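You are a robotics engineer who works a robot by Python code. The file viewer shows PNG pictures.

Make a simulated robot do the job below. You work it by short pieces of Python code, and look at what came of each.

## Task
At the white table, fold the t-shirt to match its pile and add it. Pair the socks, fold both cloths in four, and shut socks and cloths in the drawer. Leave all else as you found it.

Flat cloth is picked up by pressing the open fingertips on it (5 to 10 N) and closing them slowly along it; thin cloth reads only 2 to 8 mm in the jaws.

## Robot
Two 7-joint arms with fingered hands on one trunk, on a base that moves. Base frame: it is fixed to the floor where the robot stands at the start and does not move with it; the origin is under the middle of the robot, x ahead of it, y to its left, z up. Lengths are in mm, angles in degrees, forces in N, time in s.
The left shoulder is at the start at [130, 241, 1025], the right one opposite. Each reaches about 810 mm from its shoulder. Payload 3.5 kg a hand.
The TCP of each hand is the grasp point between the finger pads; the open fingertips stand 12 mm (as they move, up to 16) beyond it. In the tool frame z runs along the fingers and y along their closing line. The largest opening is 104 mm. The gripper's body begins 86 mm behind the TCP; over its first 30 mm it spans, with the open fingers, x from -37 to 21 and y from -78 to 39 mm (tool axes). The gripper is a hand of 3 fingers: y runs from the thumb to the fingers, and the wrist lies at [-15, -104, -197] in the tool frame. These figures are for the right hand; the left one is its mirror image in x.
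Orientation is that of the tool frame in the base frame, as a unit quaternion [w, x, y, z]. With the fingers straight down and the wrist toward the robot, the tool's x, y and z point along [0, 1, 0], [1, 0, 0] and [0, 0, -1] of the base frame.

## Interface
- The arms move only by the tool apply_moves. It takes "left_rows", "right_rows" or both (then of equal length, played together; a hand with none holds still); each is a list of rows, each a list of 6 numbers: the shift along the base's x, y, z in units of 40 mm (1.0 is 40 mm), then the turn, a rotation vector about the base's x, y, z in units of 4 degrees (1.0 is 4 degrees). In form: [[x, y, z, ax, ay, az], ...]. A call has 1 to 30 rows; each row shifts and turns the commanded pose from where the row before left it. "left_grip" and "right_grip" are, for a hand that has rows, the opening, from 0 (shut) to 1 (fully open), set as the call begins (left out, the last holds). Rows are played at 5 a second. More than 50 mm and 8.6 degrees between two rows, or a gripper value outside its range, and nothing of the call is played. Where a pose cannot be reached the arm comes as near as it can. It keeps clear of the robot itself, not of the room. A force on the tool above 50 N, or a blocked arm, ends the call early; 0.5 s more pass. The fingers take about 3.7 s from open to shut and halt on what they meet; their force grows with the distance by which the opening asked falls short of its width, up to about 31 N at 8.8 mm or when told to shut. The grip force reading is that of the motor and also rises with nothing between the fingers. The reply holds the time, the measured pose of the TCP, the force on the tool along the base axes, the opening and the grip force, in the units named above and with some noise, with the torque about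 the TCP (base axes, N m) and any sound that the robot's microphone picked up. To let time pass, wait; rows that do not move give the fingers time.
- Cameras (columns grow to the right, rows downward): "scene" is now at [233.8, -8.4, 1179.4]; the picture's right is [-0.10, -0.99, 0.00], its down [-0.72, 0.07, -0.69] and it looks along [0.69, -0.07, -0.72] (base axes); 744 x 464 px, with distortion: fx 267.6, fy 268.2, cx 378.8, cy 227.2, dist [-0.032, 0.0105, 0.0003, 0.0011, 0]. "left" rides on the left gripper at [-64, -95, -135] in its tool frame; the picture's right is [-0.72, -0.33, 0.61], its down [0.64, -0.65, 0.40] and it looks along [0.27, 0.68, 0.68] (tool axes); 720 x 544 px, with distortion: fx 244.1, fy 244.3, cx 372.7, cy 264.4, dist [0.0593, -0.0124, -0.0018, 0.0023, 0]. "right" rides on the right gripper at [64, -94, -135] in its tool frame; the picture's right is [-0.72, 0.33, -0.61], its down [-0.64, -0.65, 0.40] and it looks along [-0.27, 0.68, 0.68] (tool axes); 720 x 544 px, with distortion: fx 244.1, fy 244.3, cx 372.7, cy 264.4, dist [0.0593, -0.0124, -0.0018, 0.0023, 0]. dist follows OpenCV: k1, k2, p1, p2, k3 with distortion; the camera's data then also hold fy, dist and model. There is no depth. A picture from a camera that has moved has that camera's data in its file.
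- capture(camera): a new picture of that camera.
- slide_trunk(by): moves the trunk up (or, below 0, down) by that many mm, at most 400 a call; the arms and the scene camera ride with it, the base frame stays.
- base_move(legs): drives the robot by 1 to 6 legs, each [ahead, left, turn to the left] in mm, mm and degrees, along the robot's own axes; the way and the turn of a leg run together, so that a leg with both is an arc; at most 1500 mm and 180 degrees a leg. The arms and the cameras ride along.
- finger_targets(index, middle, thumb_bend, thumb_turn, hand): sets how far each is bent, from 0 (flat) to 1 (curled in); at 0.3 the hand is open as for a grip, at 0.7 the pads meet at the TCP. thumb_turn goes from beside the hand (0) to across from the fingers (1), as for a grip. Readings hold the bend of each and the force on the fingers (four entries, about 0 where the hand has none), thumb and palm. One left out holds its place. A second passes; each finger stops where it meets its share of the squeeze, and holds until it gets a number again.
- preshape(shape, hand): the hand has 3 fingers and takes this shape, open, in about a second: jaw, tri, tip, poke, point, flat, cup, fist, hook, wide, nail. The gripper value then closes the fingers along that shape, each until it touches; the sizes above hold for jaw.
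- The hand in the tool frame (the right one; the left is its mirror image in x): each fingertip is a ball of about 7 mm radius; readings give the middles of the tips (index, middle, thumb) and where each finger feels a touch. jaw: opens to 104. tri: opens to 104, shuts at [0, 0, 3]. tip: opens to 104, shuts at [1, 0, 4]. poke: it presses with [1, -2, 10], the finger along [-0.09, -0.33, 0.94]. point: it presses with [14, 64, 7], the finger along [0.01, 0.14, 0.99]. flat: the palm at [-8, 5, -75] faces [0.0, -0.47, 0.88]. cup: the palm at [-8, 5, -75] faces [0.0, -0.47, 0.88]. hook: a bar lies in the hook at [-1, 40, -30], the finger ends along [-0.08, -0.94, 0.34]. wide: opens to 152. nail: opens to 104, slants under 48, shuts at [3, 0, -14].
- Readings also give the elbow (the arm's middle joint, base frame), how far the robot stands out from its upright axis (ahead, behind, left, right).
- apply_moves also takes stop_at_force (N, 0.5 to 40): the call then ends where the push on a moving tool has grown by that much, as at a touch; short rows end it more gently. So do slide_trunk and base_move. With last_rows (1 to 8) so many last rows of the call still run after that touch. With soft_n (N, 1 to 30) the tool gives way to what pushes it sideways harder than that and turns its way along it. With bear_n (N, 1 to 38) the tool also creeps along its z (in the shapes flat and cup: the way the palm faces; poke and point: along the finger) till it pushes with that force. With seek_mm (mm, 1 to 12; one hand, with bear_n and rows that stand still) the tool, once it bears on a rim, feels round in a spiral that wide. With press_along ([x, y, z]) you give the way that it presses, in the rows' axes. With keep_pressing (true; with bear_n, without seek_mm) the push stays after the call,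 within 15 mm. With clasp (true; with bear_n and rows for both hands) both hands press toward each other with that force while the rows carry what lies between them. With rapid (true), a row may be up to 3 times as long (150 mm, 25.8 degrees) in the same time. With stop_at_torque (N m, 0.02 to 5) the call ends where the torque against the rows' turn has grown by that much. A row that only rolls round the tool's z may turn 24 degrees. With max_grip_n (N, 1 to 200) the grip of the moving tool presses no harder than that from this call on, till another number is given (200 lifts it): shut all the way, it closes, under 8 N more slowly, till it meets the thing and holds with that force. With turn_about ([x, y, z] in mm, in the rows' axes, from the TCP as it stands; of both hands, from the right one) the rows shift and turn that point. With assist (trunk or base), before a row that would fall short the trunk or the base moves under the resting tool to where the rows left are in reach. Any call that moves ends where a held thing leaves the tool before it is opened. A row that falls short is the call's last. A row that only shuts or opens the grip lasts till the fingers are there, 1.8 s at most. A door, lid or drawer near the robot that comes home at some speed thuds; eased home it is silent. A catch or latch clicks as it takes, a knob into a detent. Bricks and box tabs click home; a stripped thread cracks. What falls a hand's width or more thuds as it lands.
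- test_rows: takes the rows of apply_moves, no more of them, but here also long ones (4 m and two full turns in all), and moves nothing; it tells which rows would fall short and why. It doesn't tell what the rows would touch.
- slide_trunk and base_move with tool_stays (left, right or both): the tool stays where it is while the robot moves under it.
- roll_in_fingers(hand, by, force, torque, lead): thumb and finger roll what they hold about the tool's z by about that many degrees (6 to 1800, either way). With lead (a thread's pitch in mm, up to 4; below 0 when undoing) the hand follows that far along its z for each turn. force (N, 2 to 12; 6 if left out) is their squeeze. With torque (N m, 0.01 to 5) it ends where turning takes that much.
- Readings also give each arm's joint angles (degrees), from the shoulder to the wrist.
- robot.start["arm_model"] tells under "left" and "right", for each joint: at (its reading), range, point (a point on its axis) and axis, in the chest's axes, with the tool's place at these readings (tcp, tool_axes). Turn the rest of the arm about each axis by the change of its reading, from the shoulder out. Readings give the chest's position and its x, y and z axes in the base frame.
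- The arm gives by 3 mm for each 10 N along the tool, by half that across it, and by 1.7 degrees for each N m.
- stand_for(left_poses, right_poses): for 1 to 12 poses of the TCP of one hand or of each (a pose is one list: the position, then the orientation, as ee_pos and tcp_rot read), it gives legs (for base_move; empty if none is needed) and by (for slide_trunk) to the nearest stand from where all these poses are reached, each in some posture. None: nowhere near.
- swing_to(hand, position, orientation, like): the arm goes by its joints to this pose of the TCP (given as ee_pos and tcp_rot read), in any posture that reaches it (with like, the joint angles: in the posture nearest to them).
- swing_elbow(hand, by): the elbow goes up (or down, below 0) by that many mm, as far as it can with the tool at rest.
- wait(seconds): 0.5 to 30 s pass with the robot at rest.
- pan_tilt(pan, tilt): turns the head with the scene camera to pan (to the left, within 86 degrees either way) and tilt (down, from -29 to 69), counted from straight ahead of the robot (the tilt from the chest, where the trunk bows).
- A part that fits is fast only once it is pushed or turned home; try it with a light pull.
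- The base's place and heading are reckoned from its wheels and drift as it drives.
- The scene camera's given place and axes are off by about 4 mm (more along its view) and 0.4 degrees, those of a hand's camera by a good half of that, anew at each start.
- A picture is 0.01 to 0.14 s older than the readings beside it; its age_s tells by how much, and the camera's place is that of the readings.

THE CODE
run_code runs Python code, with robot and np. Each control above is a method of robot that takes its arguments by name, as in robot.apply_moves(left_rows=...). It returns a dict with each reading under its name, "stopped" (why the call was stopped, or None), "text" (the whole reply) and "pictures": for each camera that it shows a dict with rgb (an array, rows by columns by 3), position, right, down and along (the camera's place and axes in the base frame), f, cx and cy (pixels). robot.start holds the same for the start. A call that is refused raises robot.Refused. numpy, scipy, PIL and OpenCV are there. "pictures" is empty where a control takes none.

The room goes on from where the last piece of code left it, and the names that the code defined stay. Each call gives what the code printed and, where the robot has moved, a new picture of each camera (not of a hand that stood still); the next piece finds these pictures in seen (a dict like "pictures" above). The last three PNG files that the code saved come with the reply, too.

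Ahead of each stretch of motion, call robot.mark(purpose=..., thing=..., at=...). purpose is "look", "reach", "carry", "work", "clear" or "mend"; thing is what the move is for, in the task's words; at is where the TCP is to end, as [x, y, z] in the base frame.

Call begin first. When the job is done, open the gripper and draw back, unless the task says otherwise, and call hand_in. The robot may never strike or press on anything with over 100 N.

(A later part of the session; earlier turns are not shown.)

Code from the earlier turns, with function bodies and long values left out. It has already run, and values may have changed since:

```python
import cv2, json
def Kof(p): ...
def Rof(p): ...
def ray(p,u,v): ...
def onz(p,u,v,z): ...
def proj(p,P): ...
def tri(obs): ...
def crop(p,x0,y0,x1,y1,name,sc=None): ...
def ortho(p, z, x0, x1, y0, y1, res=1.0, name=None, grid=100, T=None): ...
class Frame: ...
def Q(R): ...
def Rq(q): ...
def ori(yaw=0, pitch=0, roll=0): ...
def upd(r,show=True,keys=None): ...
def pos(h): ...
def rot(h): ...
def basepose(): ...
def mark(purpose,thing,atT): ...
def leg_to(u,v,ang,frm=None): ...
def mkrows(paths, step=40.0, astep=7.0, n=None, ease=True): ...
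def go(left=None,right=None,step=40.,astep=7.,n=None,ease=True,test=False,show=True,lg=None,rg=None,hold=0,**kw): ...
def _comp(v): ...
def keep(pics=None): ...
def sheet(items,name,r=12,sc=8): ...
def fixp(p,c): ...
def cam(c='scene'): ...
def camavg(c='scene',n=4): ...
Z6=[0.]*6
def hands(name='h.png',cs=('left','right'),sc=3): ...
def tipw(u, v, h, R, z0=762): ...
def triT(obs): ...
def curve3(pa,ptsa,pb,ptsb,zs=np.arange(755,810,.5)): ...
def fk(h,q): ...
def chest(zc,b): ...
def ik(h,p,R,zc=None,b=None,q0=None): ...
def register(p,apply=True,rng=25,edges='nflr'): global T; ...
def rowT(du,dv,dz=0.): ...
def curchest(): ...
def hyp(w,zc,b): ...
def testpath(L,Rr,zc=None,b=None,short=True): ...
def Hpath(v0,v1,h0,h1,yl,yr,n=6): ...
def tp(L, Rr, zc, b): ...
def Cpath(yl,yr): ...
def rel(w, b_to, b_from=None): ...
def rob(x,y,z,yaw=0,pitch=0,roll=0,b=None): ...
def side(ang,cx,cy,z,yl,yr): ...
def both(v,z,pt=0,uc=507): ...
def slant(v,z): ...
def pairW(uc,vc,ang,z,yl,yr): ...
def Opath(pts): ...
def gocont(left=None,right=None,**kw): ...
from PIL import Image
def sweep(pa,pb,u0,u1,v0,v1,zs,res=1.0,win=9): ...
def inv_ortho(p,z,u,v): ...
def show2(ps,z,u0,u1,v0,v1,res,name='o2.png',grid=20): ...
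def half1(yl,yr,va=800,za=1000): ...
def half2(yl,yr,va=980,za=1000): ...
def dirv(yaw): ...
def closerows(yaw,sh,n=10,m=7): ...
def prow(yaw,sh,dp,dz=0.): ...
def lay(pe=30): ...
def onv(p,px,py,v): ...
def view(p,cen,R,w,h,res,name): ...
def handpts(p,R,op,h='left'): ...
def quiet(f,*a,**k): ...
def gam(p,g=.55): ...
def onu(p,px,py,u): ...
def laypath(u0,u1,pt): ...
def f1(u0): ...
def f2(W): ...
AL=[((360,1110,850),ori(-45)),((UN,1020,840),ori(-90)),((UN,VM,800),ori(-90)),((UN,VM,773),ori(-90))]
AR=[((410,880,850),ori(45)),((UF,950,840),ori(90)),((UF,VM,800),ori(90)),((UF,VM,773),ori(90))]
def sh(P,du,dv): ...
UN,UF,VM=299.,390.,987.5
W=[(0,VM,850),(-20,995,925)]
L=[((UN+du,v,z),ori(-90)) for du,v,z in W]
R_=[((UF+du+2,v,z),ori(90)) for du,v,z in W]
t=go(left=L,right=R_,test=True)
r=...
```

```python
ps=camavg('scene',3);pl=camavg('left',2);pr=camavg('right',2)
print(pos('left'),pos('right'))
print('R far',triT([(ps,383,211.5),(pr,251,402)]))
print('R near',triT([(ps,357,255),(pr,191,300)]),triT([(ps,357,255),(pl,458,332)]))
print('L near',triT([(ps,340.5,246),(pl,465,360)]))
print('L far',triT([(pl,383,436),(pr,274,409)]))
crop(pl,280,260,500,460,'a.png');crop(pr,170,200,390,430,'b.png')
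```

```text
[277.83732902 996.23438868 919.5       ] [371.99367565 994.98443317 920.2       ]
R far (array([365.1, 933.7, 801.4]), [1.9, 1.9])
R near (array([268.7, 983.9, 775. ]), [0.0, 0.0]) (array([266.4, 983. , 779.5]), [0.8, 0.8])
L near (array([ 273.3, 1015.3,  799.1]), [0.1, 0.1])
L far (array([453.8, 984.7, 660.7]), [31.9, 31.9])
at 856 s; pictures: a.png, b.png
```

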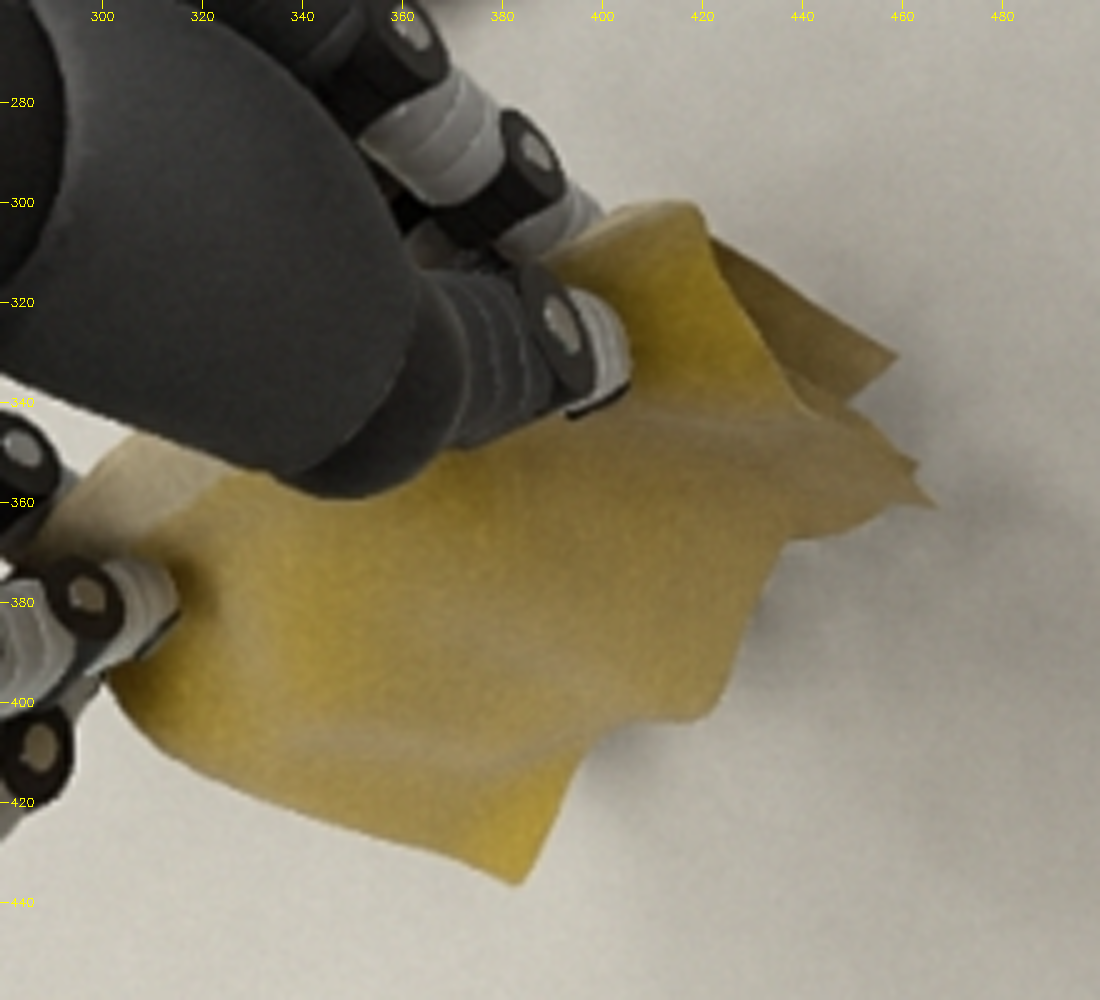

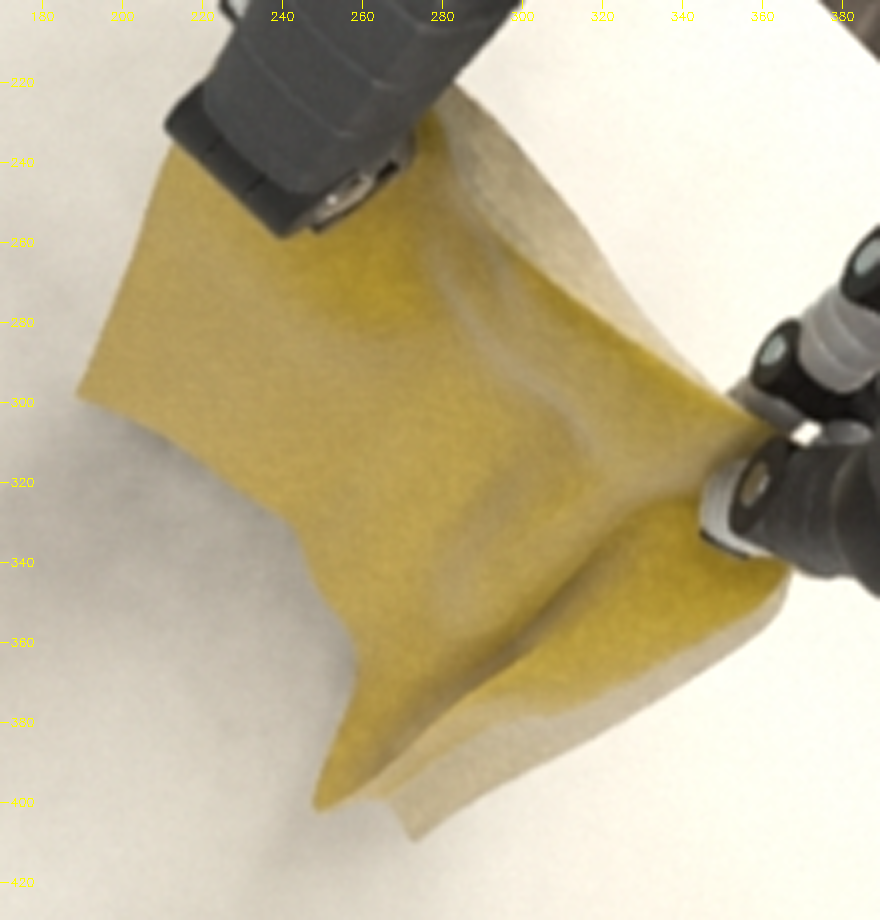

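```python
print('L far',triT([(pl,383,436),(ps,332,220.5)]))
print('L mid',[onu(pl,421,403,u) for u in (300,320,340)])
print('R mid',triT([(ps,367,220),(pr,260,365)]),triT([(ps,360,231),(pr,244,332)]))
```

```text
L far (array([ 375.7, 1039.6,  786.1]), [20.0, 20.0])
L mid [array([ 300. , 1045.1,  875.3]), array([ 320. , 1034.5,  831.4]), array([ 340. , 1023.9,  787.6])]
R mid (array([357.1, 967. , 781.2]), [0.0, 0.0]) (array([324.3, 981.7, 783.9]), [1.3, 1.3])
at 856 s; pictures: none, as the robot has not moved
```

```python
un,uf=278.,372.
W=[(1000,915,-8,20),(975,903,-12,30),(940,892,-12,32)]
W2=[(895,860,-12,32),(860,818,-12,32),(845,784,-10,28)]
def f3(W): return [((un,v,z),ori(-90,pl_)) for v,z,pl_,pr_ in W],[((uf,v,z),ori(90,pr_)) for v,z,pl_,pr_ in W]
L,R_=f3(W+W2);t=go(left=L,right=R_,test=True)
if 'every row is in reach' in t['text']:
    L,R_=f3(W);mark('work','yellow cloth',(un,845,784))
    r=go(left=L,right=R_,step=14,astep=5)
    ps=camavg('scene',3);crop(ps,290,150,470,300,'b.png')
```

```text
TEST 11 every row is in reach
left fingertips at the last pose, as now bent (base frame): [[645.0, 388.0, 780.0], [660.0, 391.0, 780.0], [648.0, 403.0, 783.0]]
right fingertips at the last pose, as now bent (base frame): [[733.0, 420.0, 781.0], [751.0, 426.0, 781.0], [743.0, 411.0, 775.0]]
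t 858.8 stopped: None
  left T [278.2 939.7 892.2] F [-0.5, -1.0, -0.6] gap 0.0 gf 20.2 elb [ 161. 1248. 1129.] q [114.3, 18.3, -99.4, 87.8, 110.6, -61.0, -25.7]
  right T [372.5 940.1 891.6] F [-0.8, -1.9, -0.6] gap 0.0 gf 20.4 elb [146. 608. 981.] q [81.0, 22.2, -60.7, 64.4, 122.5, -61.1, -67.5]
  > left joints allow a turn about the tool's z of: [70.0, -170.0]
  > right joints allow a turn about the tool's z of: [40.0, -30.0]
at 859 s; pictures: scene, right, left, b.png
```

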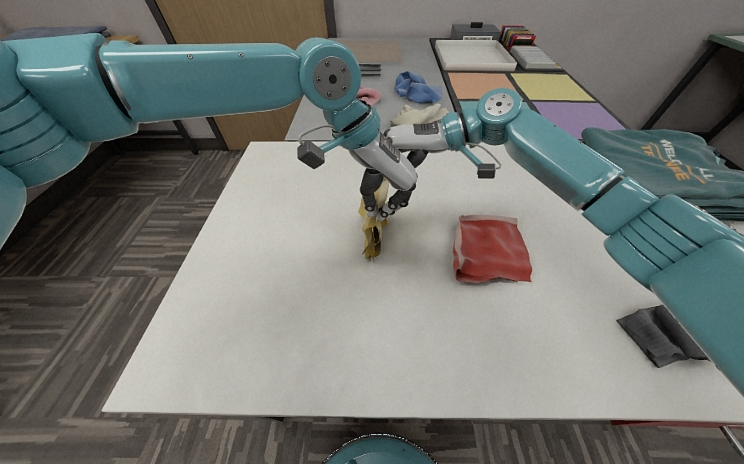

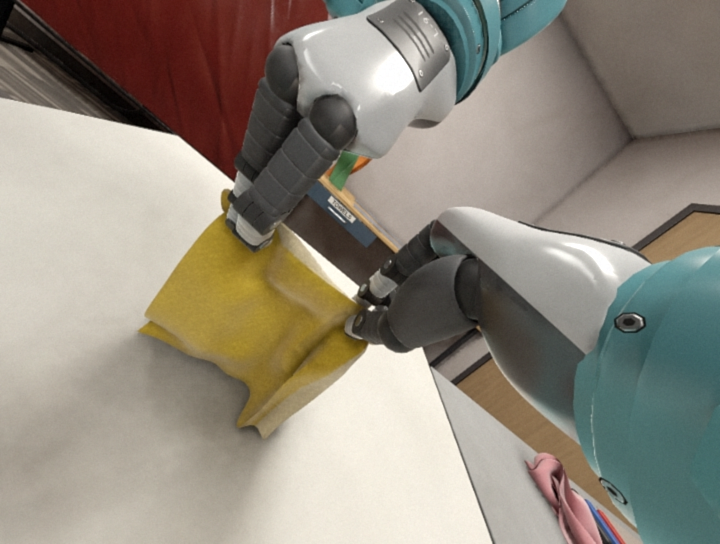

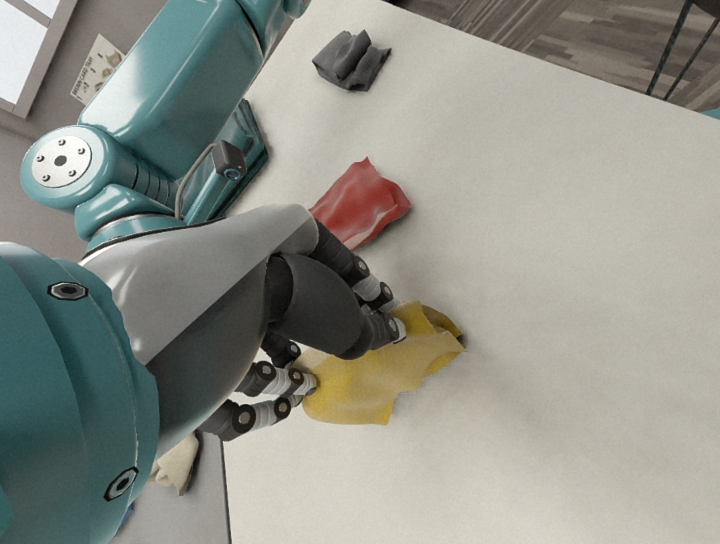

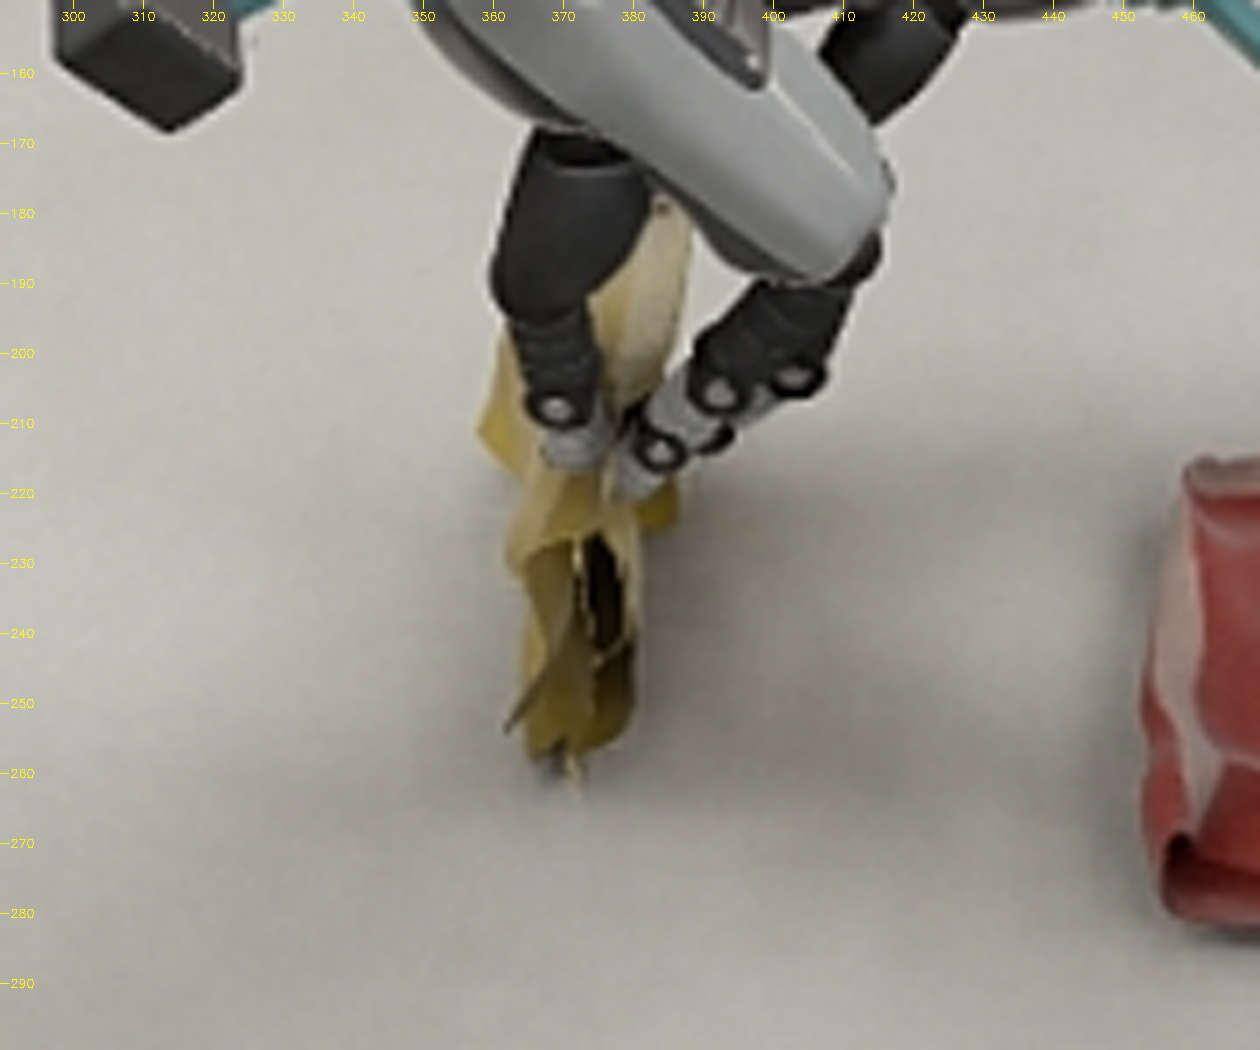

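```python
W2=[(903,879,-14,35),(868,848,-14,35),(843,810,-12,32),(832,785,-10,26)]
L,R_=f3(W2);t=go(left=L,right=R_,test=True)
if 'every row is in reach' in t['text']:
    r=go(left=L,right=R_,step=13,astep=5)
    ps=camavg('scene',3);crop(ps,330,160,510,310,'b.png')
```

```text
TEST 5 every row is in reach
left fingertips at the last pose, as now bent (base frame): [[649.0, 376.0, 781.0], [664.0, 379.0, 781.0], [652.0, 390.0, 784.0]]
right fingertips at the last pose, as now bent (base frame): [[736.0, 407.0, 783.0], [754.0, 413.0, 783.0], [746.0, 398.0, 777.0]]
t 862.4 stopped: None
  left T [278.  832.2 785.1] F [-0.4, -1.8, -1.0] gap 0.0 gf 19.8 elb [ 170. 1144. 1060.] q [101.1, -1.6, -103.1, 68.1, 103.8, -52.2, -25.9]
  right T [371.6 831.5 785. ] F [-0.1, -2.7, -0.5] gap 0.0 gf 20.0 elb [120. 576. 951.] q [72.8, 28.6, -59.0, 55.2, 122.5, -69.7, -84.2]
  > left joints allow a turn about the tool's z of: [30.0, -110.0]
  > right joints allow a turn about the tool's z of: [40.0, -20.0]
at 862 s; pictures: scene, right, left, b.png
```

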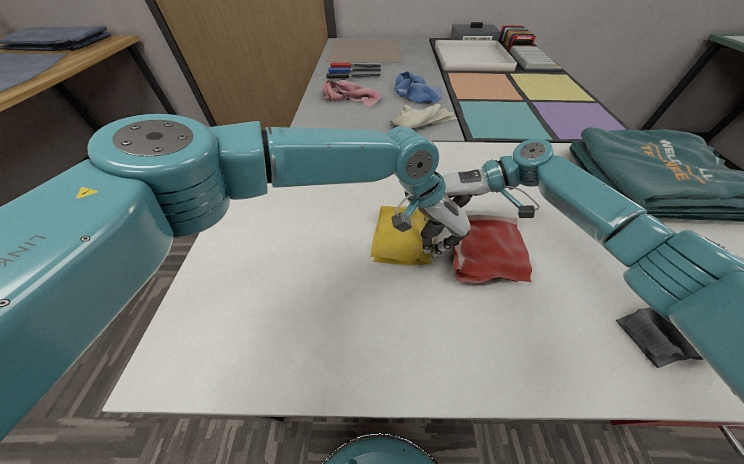

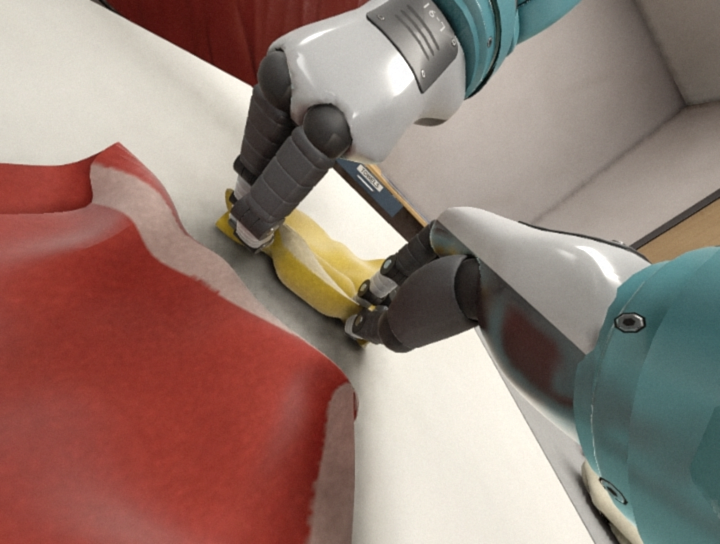

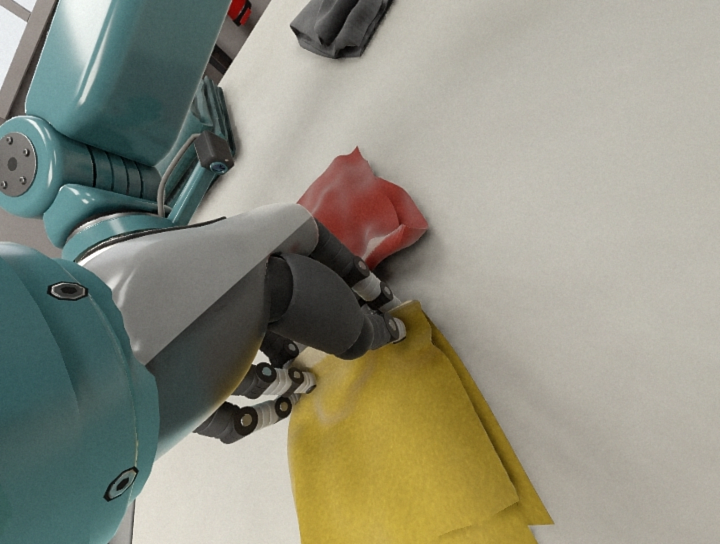

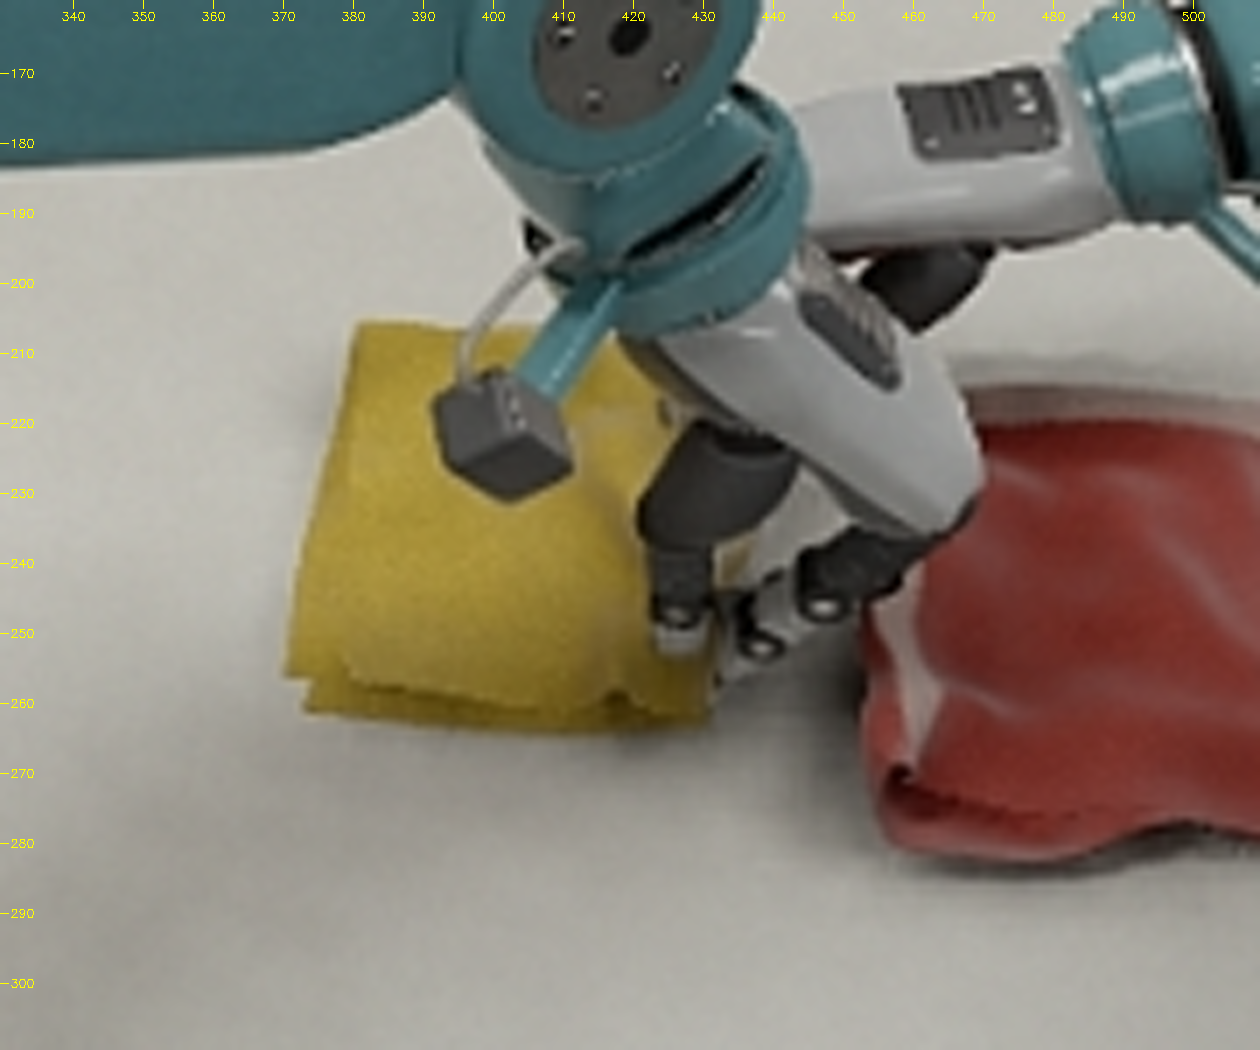

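```python
mark('clear','yellow cloth',(250,960,900))
r=robot.apply_moves(left_rows=[Z6]*4,right_rows=[Z6]*4,left_grip=0.2,right_grip=0.2);upd(r,False)
L=[((un,826,792),ori(-90,-10)),((un,826,830),ori(-88,-5)),((235,960,900),ori(-60,10))]
R_=[((uf,820,792),ori(90,26)),((uf,815,832),ori(88,22)),((290,690,900),ori(60,20))]
t=go(left=L,right=R_,test=True)
r=go(left=L[:2],right=R_[:2],step=14,show=False)
if r['stopped']: print(r['stopped'])
r=go(left=L[2:],right=R_[2:],step=30)
ps=camavg('scene',4);pl=camavg('left',2);pr=camavg('right',2)
crop(ps,350,180,550,300,'b.png')
show2([ps,pl,pr],770,180,460,600,1000,0.8,'a.png',grid=20)
```

```text
TEST 8 every row is in reach
left fingertips at the last pose, as now bent (base frame): [[584.0, 471.0, 899.0], [596.0, 484.0, 899.0], [562.0, 500.0, 894.0]]
right fingertips at the last pose, as now bent (base frame): [[705.0, 262.0, 902.0], [722.0, 259.0, 903.0], [705.0, 236.0, 894.0]]
t 868.0 stopped: None
  left T [234.9 959.9 900.4] F [-0.3, -1.6, -1.4] gap 21.2 gf 0.2 elb [ 113. 1357. 1106.] q [110.8, 41.3, -98.6, 124.3, 67.5, -41.4, 33.9]
  right T [290.9 690.6 900. ] F [0.5, -1.5, -0.5] gap 21.6 gf 0.0 elb [ -28.  413. 1037.] q [70.5, 74.7, -57.0, 109.4, 116.3, -44.4, -41.8]
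  > left joints allow a turn about the tool's z of: [190.0, -130.0]
  > right joints allow a turn about the tool's z of: [170.0, -160.0]
at 868 s; pictures: scene, right, left, b.png, a.png
```

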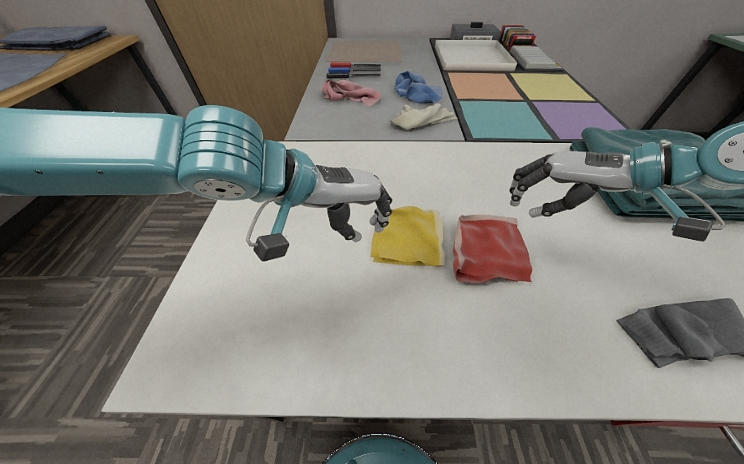

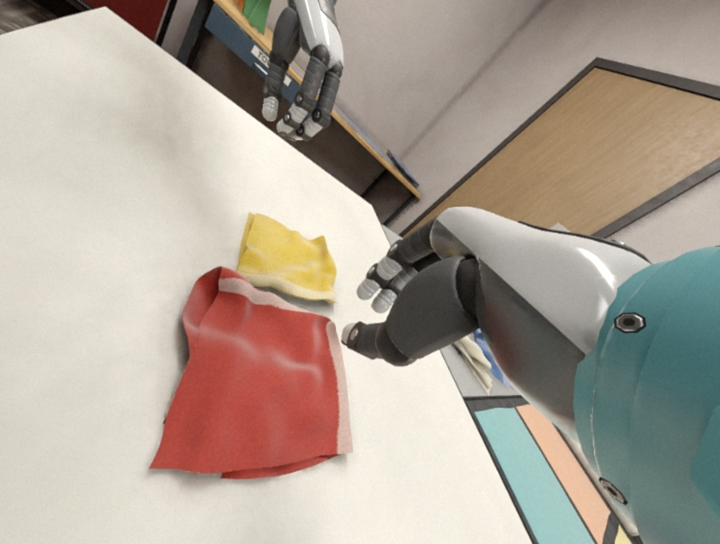

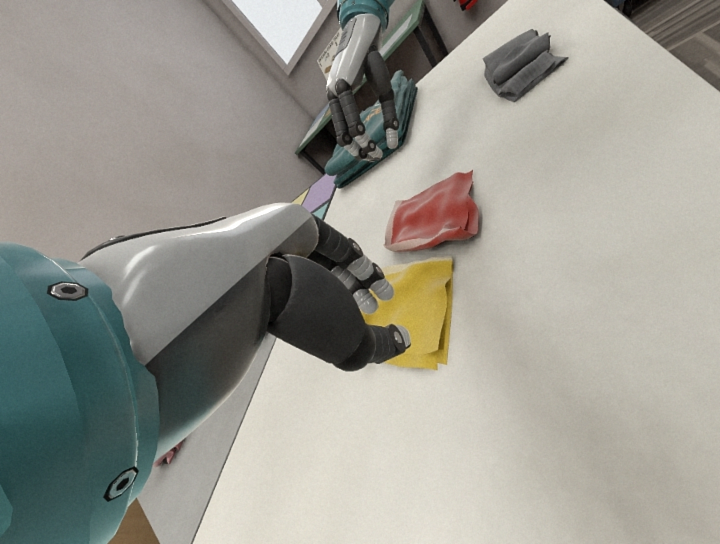

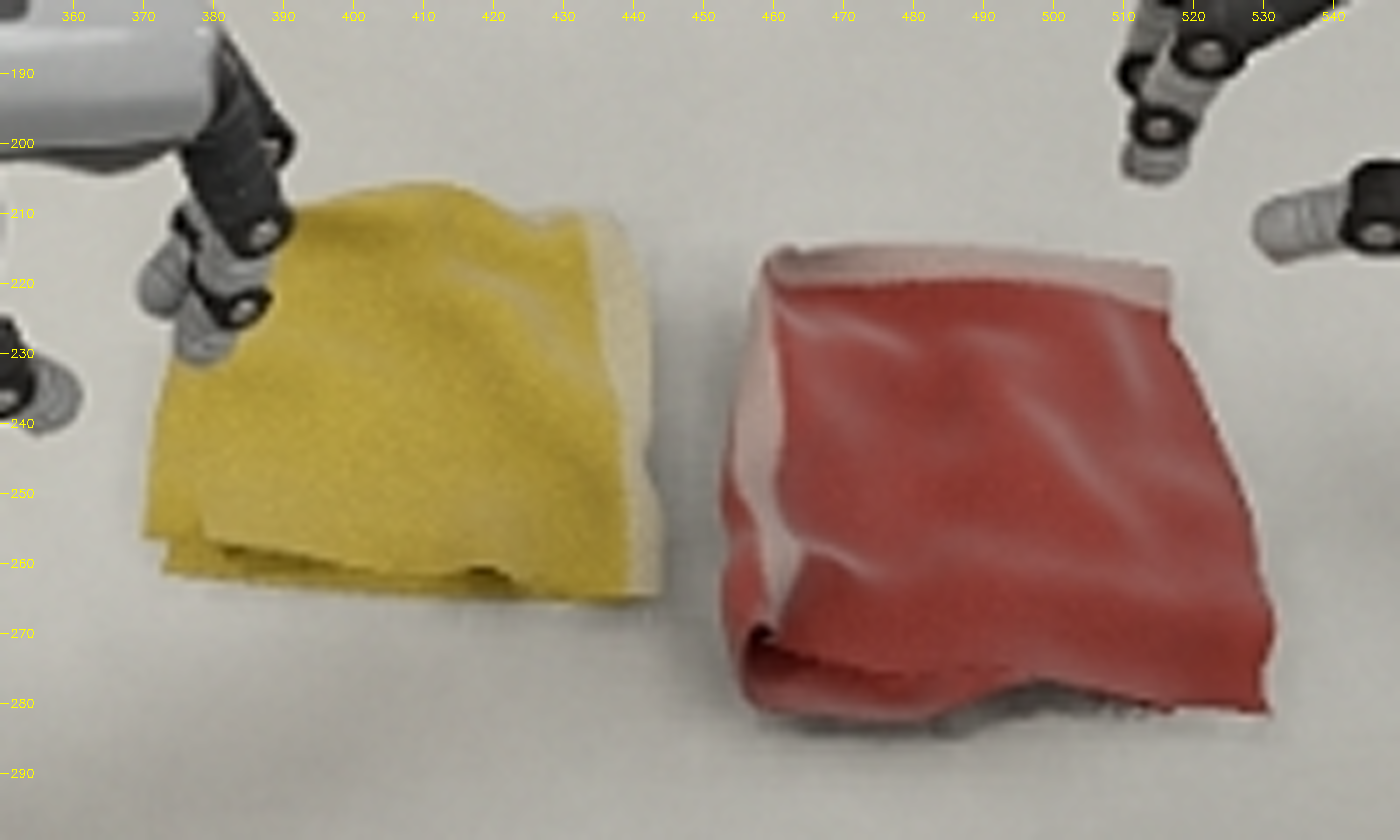

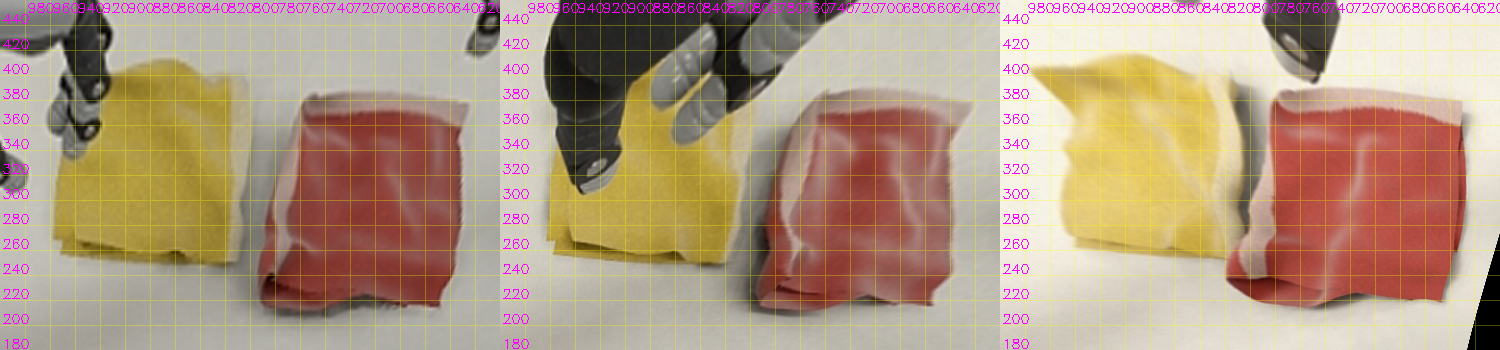

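```python
for b in ([-260,765,-50],[-260,765,-70],[-300,765,-60],[-260,765,-85]):
  for pt in (45,60,80):
    P_=[((-120,285,700),ori(0,pt)),((-39,285,665),ori(0,pt)),((-200,285,665),ori(0,pt)),((-400,285,665),ori(0,pt))]
    print(b,pt,tp([],P_,1085,b))
```

```text
[-260, 765, -50] 45 []
[-260, 765, -50] 60 []
[-260, 765, -50] 80 [('right', 'row 5 ', 'joint 6 at its end (1 is at the shoulder)', '57.0')]
[-260, 765, -70] 45 []
[-260, 765, -70] 60 []
[-260, 765, -70] 80 [('right', 'row 3, 4, 5 ', 'the arm is stretched', '37.0')]
[-300, 765, -60] 45 []
[-300, 765, -60] 60 []
[-300, 765, -60] 80 [('right', 'row 3 ', 'the arm is stretched', '14.0')]
[-260, 765, -85] 45 []
[-260, 765, -85] 60 [('right', 'row 3 ', 'the arm is stretched', '11.0')]
[-260, 765, -85] 80 [('right', 'row 2, 3, 4, 5 ', 'the arm is stretched', '11.0')]
at 868 s; pictures: scene
```

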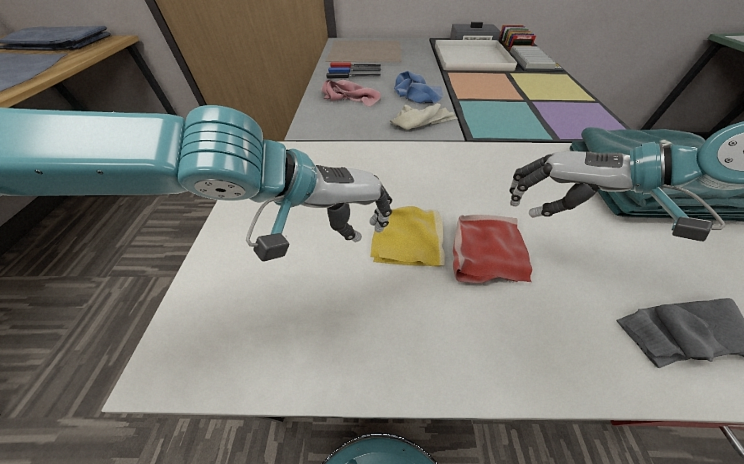

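```python
for hd in (-35,-50,-65,-80):
    b=[-260,765,hd]
    print('== heading',hd)
    print(' L pick red',tp([((298,790,850),ori(-90)),((298,790,773),ori(-90))],[],1085,b),' yellow',tp([((326,825,850),ori(-90)),((326,825,773),ori(-90))],[],1085,b))
    print(' L pick socks',tp([((125,405,850),ori(-90)),((125,405,773),ori(-90))],[],1085,b),' R',tp([],[((125,405,850),ori(0)),((125,405,773),ori(0))],1085,b))
    for u in (-100,-260):
        print(' L lay',u,tp([((u,140,790),ori(-90)),((u,290,640),ori(-90)),((u,300,790),ori(-90)),((u,450,640),ori(-90))],[],1085,b),
              ' R lay',tp([],[((u,140,790),ori(-90)),((u,290,640),ori(-90)),((u,300,790),ori(-90)),((u,450,640),ori(-90))],1085,b))
```

```text
== heading -35
 L pick red []  yellow []
 L pick socks []  R []
 L lay -100 [('left', 'row 2, 3, 4 ', 'joint 2 at its end (1 is at the shoulder)', '160.0')]  R lay []
 L lay -260 [('left', 'row 2, 3, 4, 5 ', 'joint 2 at its end (1 is at the shoulder)', '251.0')]  R lay [('right', 'row 4, 5 ', 'joint 4 at its end (1 is at the shoulder)', '114.0')]
== heading -50
 L pick red []  yellow []
 L pick socks []  R [('right', 'row 2, 3 ', 'the arm would meet the other arm', '10.0')]
 L lay -100 [('left', 'row 2, 3 ', 'joint 2 at its end (1 is at the shoulder)', '55.0')]  R lay []
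 L lay -260 [('left', 'row 2, 3, 4, 5 ', 'joint 2 at its end (1 is at the shoulder)', '150.0')]  R lay [('right', 'row 4, 5 ', 'joint 4 at its end (1 is at the shoulder)', '80.0')]
== heading -65
 L pick red []  yellow []
 L pick socks []  R [('right', 'row 2, 3 ', 'the arm would meet the other arm', '147.0')]
 L lay -100 []  R lay []
 L lay -260 [('left', 'row 2, 3, 5 ', 'joint 2 at its end (1 is at the shoulder)', '45.0')]  R lay [('right', 'row 5 ', "the arm would meet the robot's body", '33.0')]
== heading -80
 L pick red [('left', 'row 2, 3 ', 'joint 4 at its end (1 is at the shoulder)', '409.0')]  yellow [('left', 'row 2 ', 'joint 4 at its end (1 is at the shoulder)', '443.0')]
 L pick socks []  R [('right', 'row 2, 3 ', 'the arm would meet the other arm', '193.0')]
 L lay -100 []  R lay [('right', 'row 2, 3, 4, 5 ', 'the arm would meet the other arm', '108.0')]
 L lay -260 [('left', 'row 5 ', "the arm would meet the robot's body", '44.0')]  R lay [('right', 'row 5 ', "the arm would meet the robot's body", '41.0')]
at 868 s; pictures: scene
```

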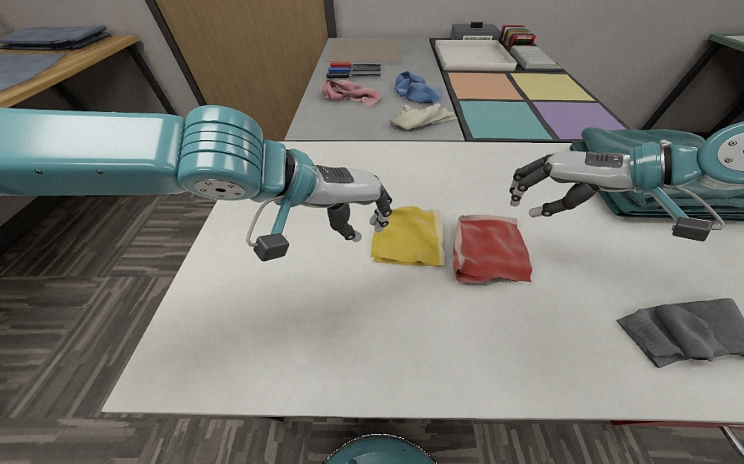

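```python
mark('look','drawer',tuple(pos('right')))
r=robot.pan_tilt(pan=-80,tilt=35);upd(r,False)
ps=camavg('scene',2)
Image.fromarray(cv2.resize(ps['rgb'],None,fx=2,fy=2,interpolation=cv2.INTER_CUBIC)).save('s.png')
show2([ps],0,-1500,300,-1200,900,2.5,'a.png',grid=200)
```

```text
at 870 s; pictures: scene, s.png, a.png
```

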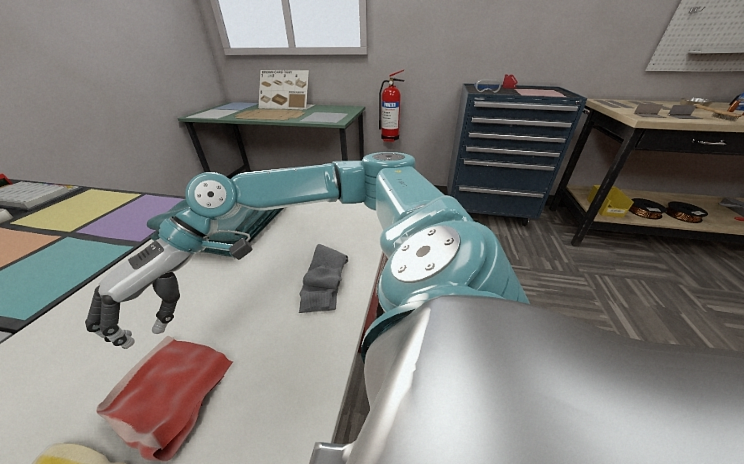

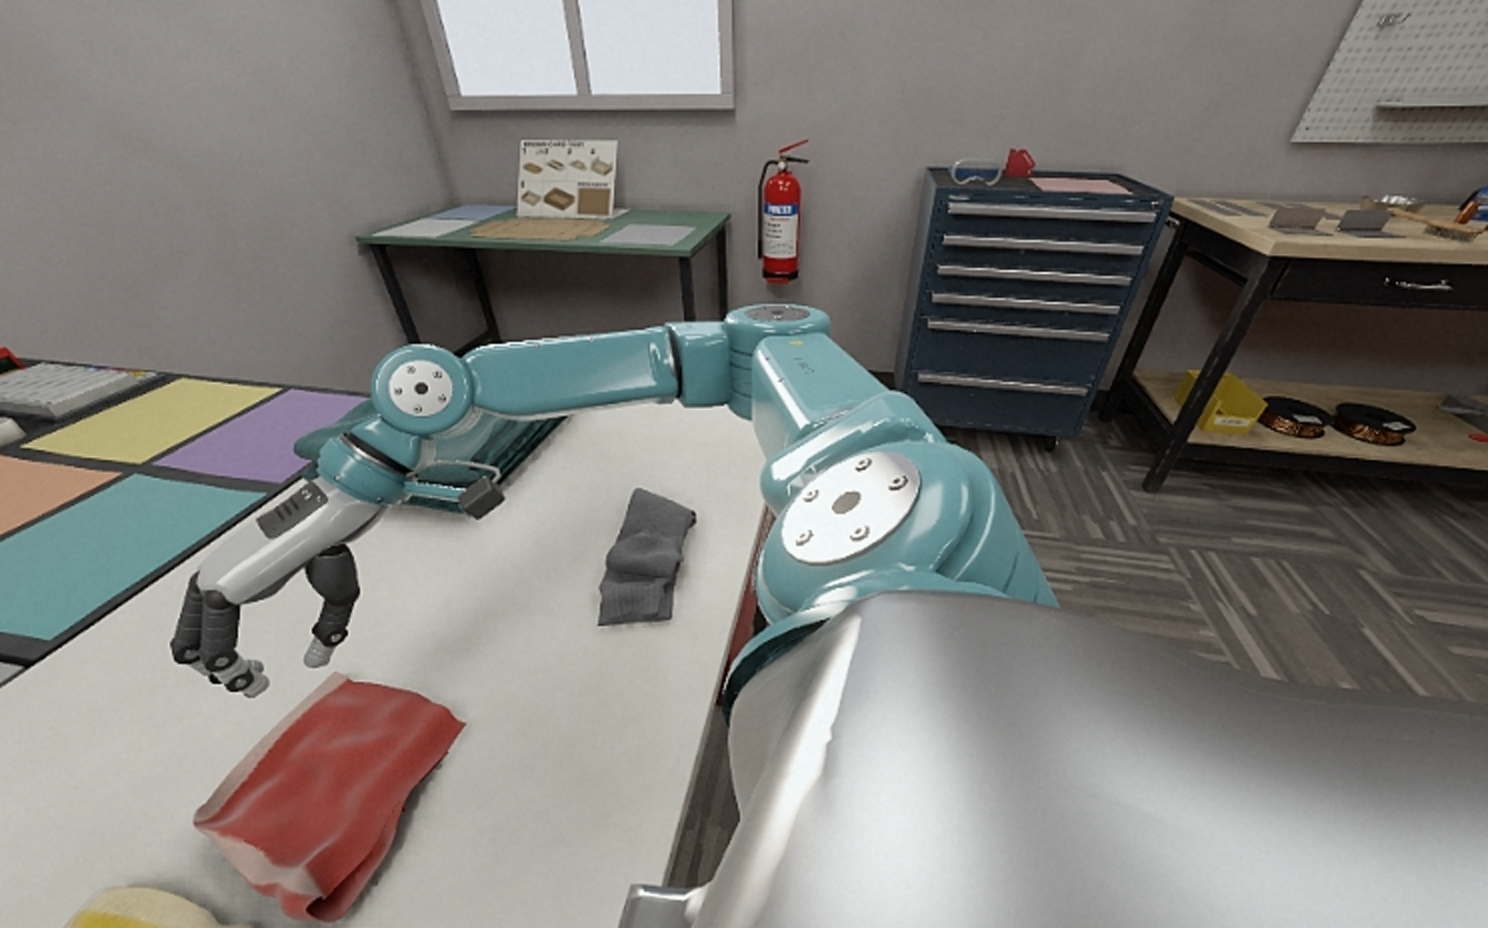

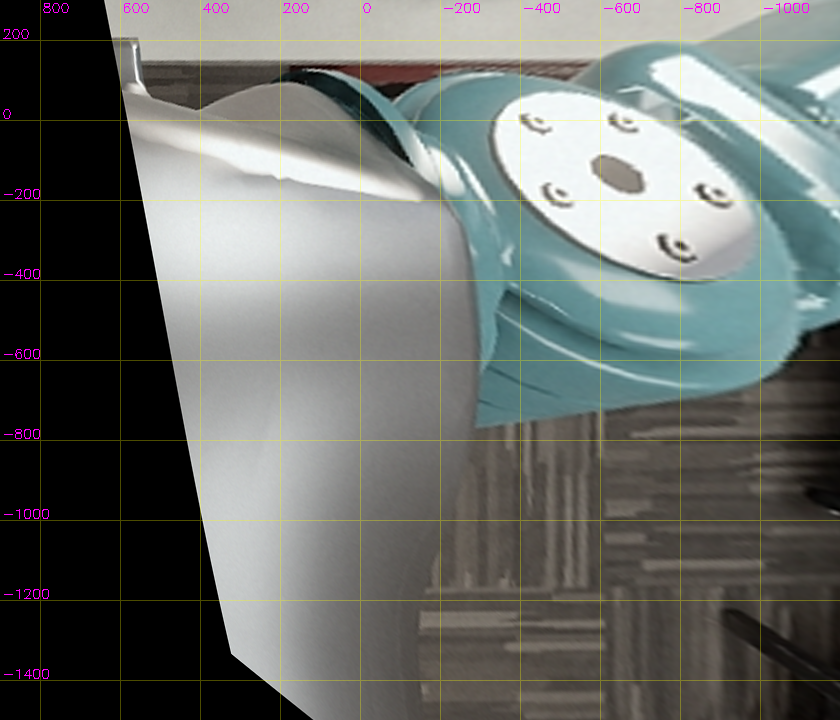

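```python
mark('reach','drawer',(-266,181,900))
r=robot.base_move(legs=[leg_to(-268,768,-65)]);upd(r,True)
r=robot.pan_tilt(pan=0,tilt=50);upd(r,False)
ps=camavg('scene',3)
print(register(ps));print(basepose(),pos('left'),pos('right'))
Image.fromarray(cv2.resize(ps['rgb'],None,fx=2,fy=2,interpolation=cv2.INTER_CUBIC)).save('s.png')
```

```text
t 873.3 stopped: None
  left T [-43.4 356.3 900.5] F [-1.6, 0.1, -1.4] gap 21.2 gf 0.1 elb [ 267.  632. 1105.] q [110.7, 41.1, -98.4, 124.4, 66.9, -41.7, 34.7]
  right T [-265.   193.6  900.1] F [-1.8, -0.3, -1.2] gap 21.6 gf 0.0 elb [-651.  368. 1038.] q [70.5, 74.7, -57.0, 109.4, 116.5, -44.5, -42.0]
reg [0.87 3.25 0.02] {'n': (22, -0.1), 'f': (9, -3.6), 'l': (0, 0.0), 'r': (21, -0.1)}
None
[-266.03288924  769.90058928  -64.95748058] [-44.78537895 352.89063834 900.5       ] [-266.48805195  190.34472241  900.        ]
at 875 s; pictures: scene, right, left, s.png
```

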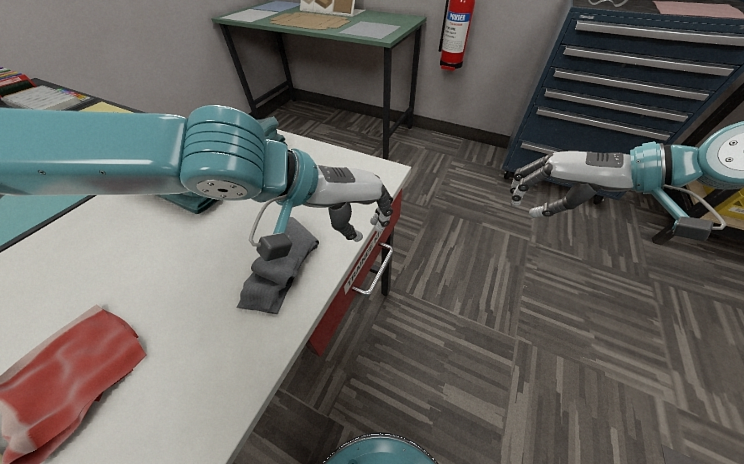

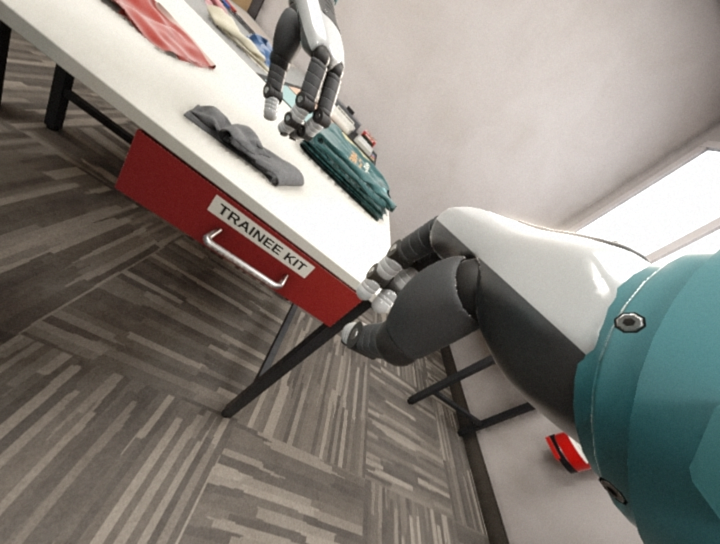

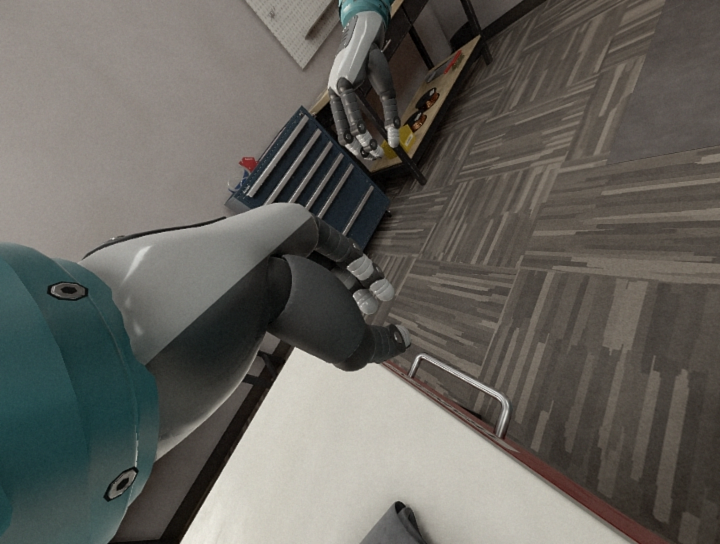

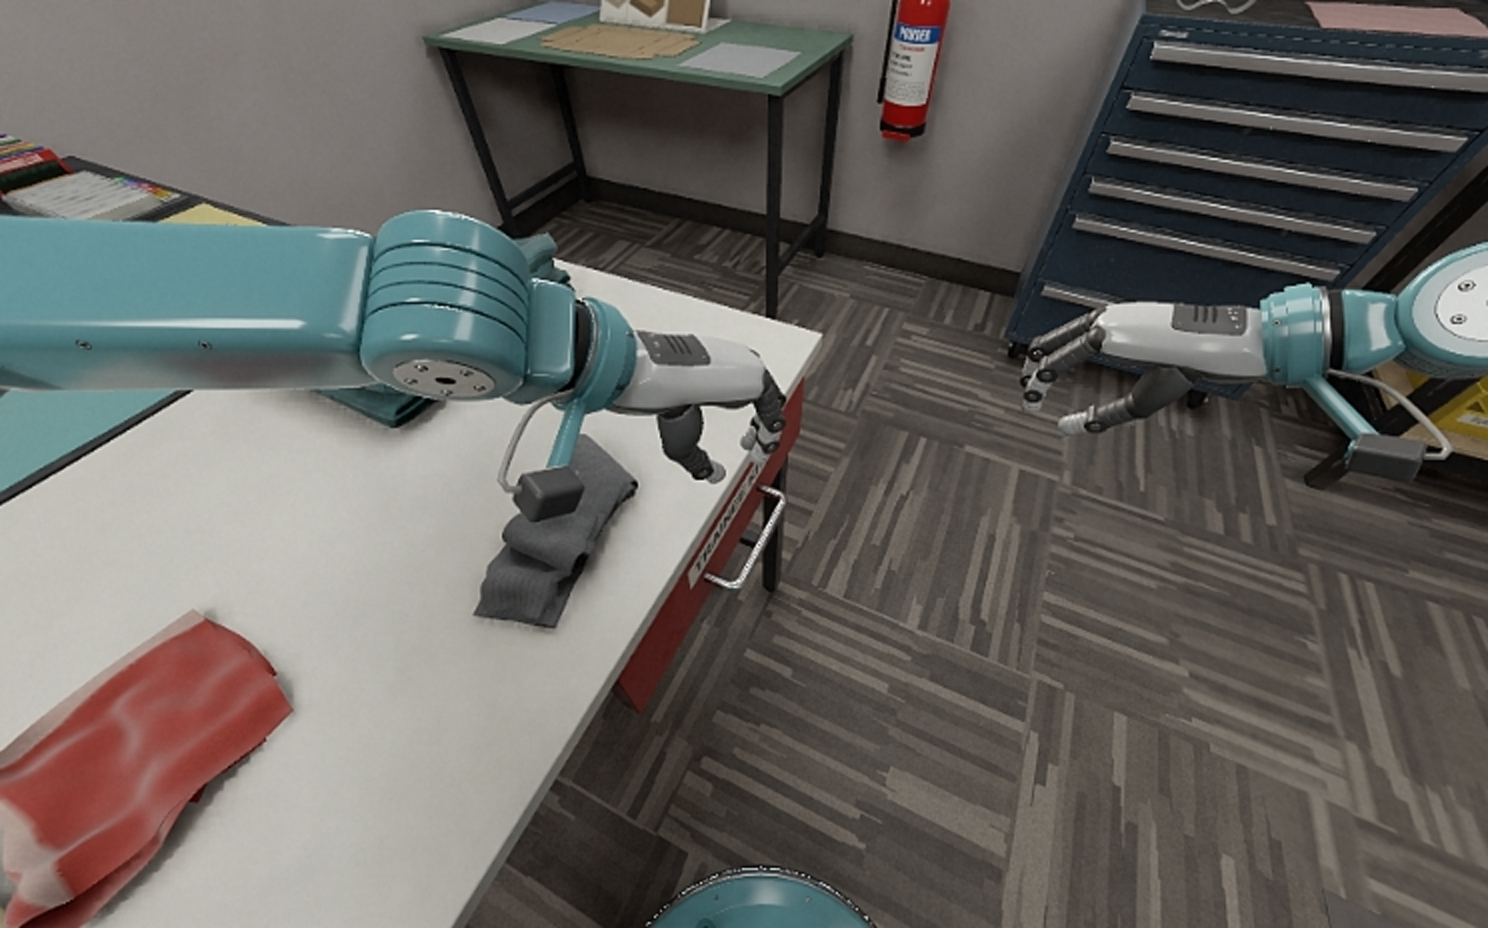

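```python
pl=camavg('left',3);pr=camavg('right',3)
crop(ps,330,220,420,320,'a.png',sc=9);crop(pl,390,335,530,455,'b.png');crop(pr,100,115,380,340,'c.png')
```

```text
at 875 s; pictures: a.png, b.png, c.png
```

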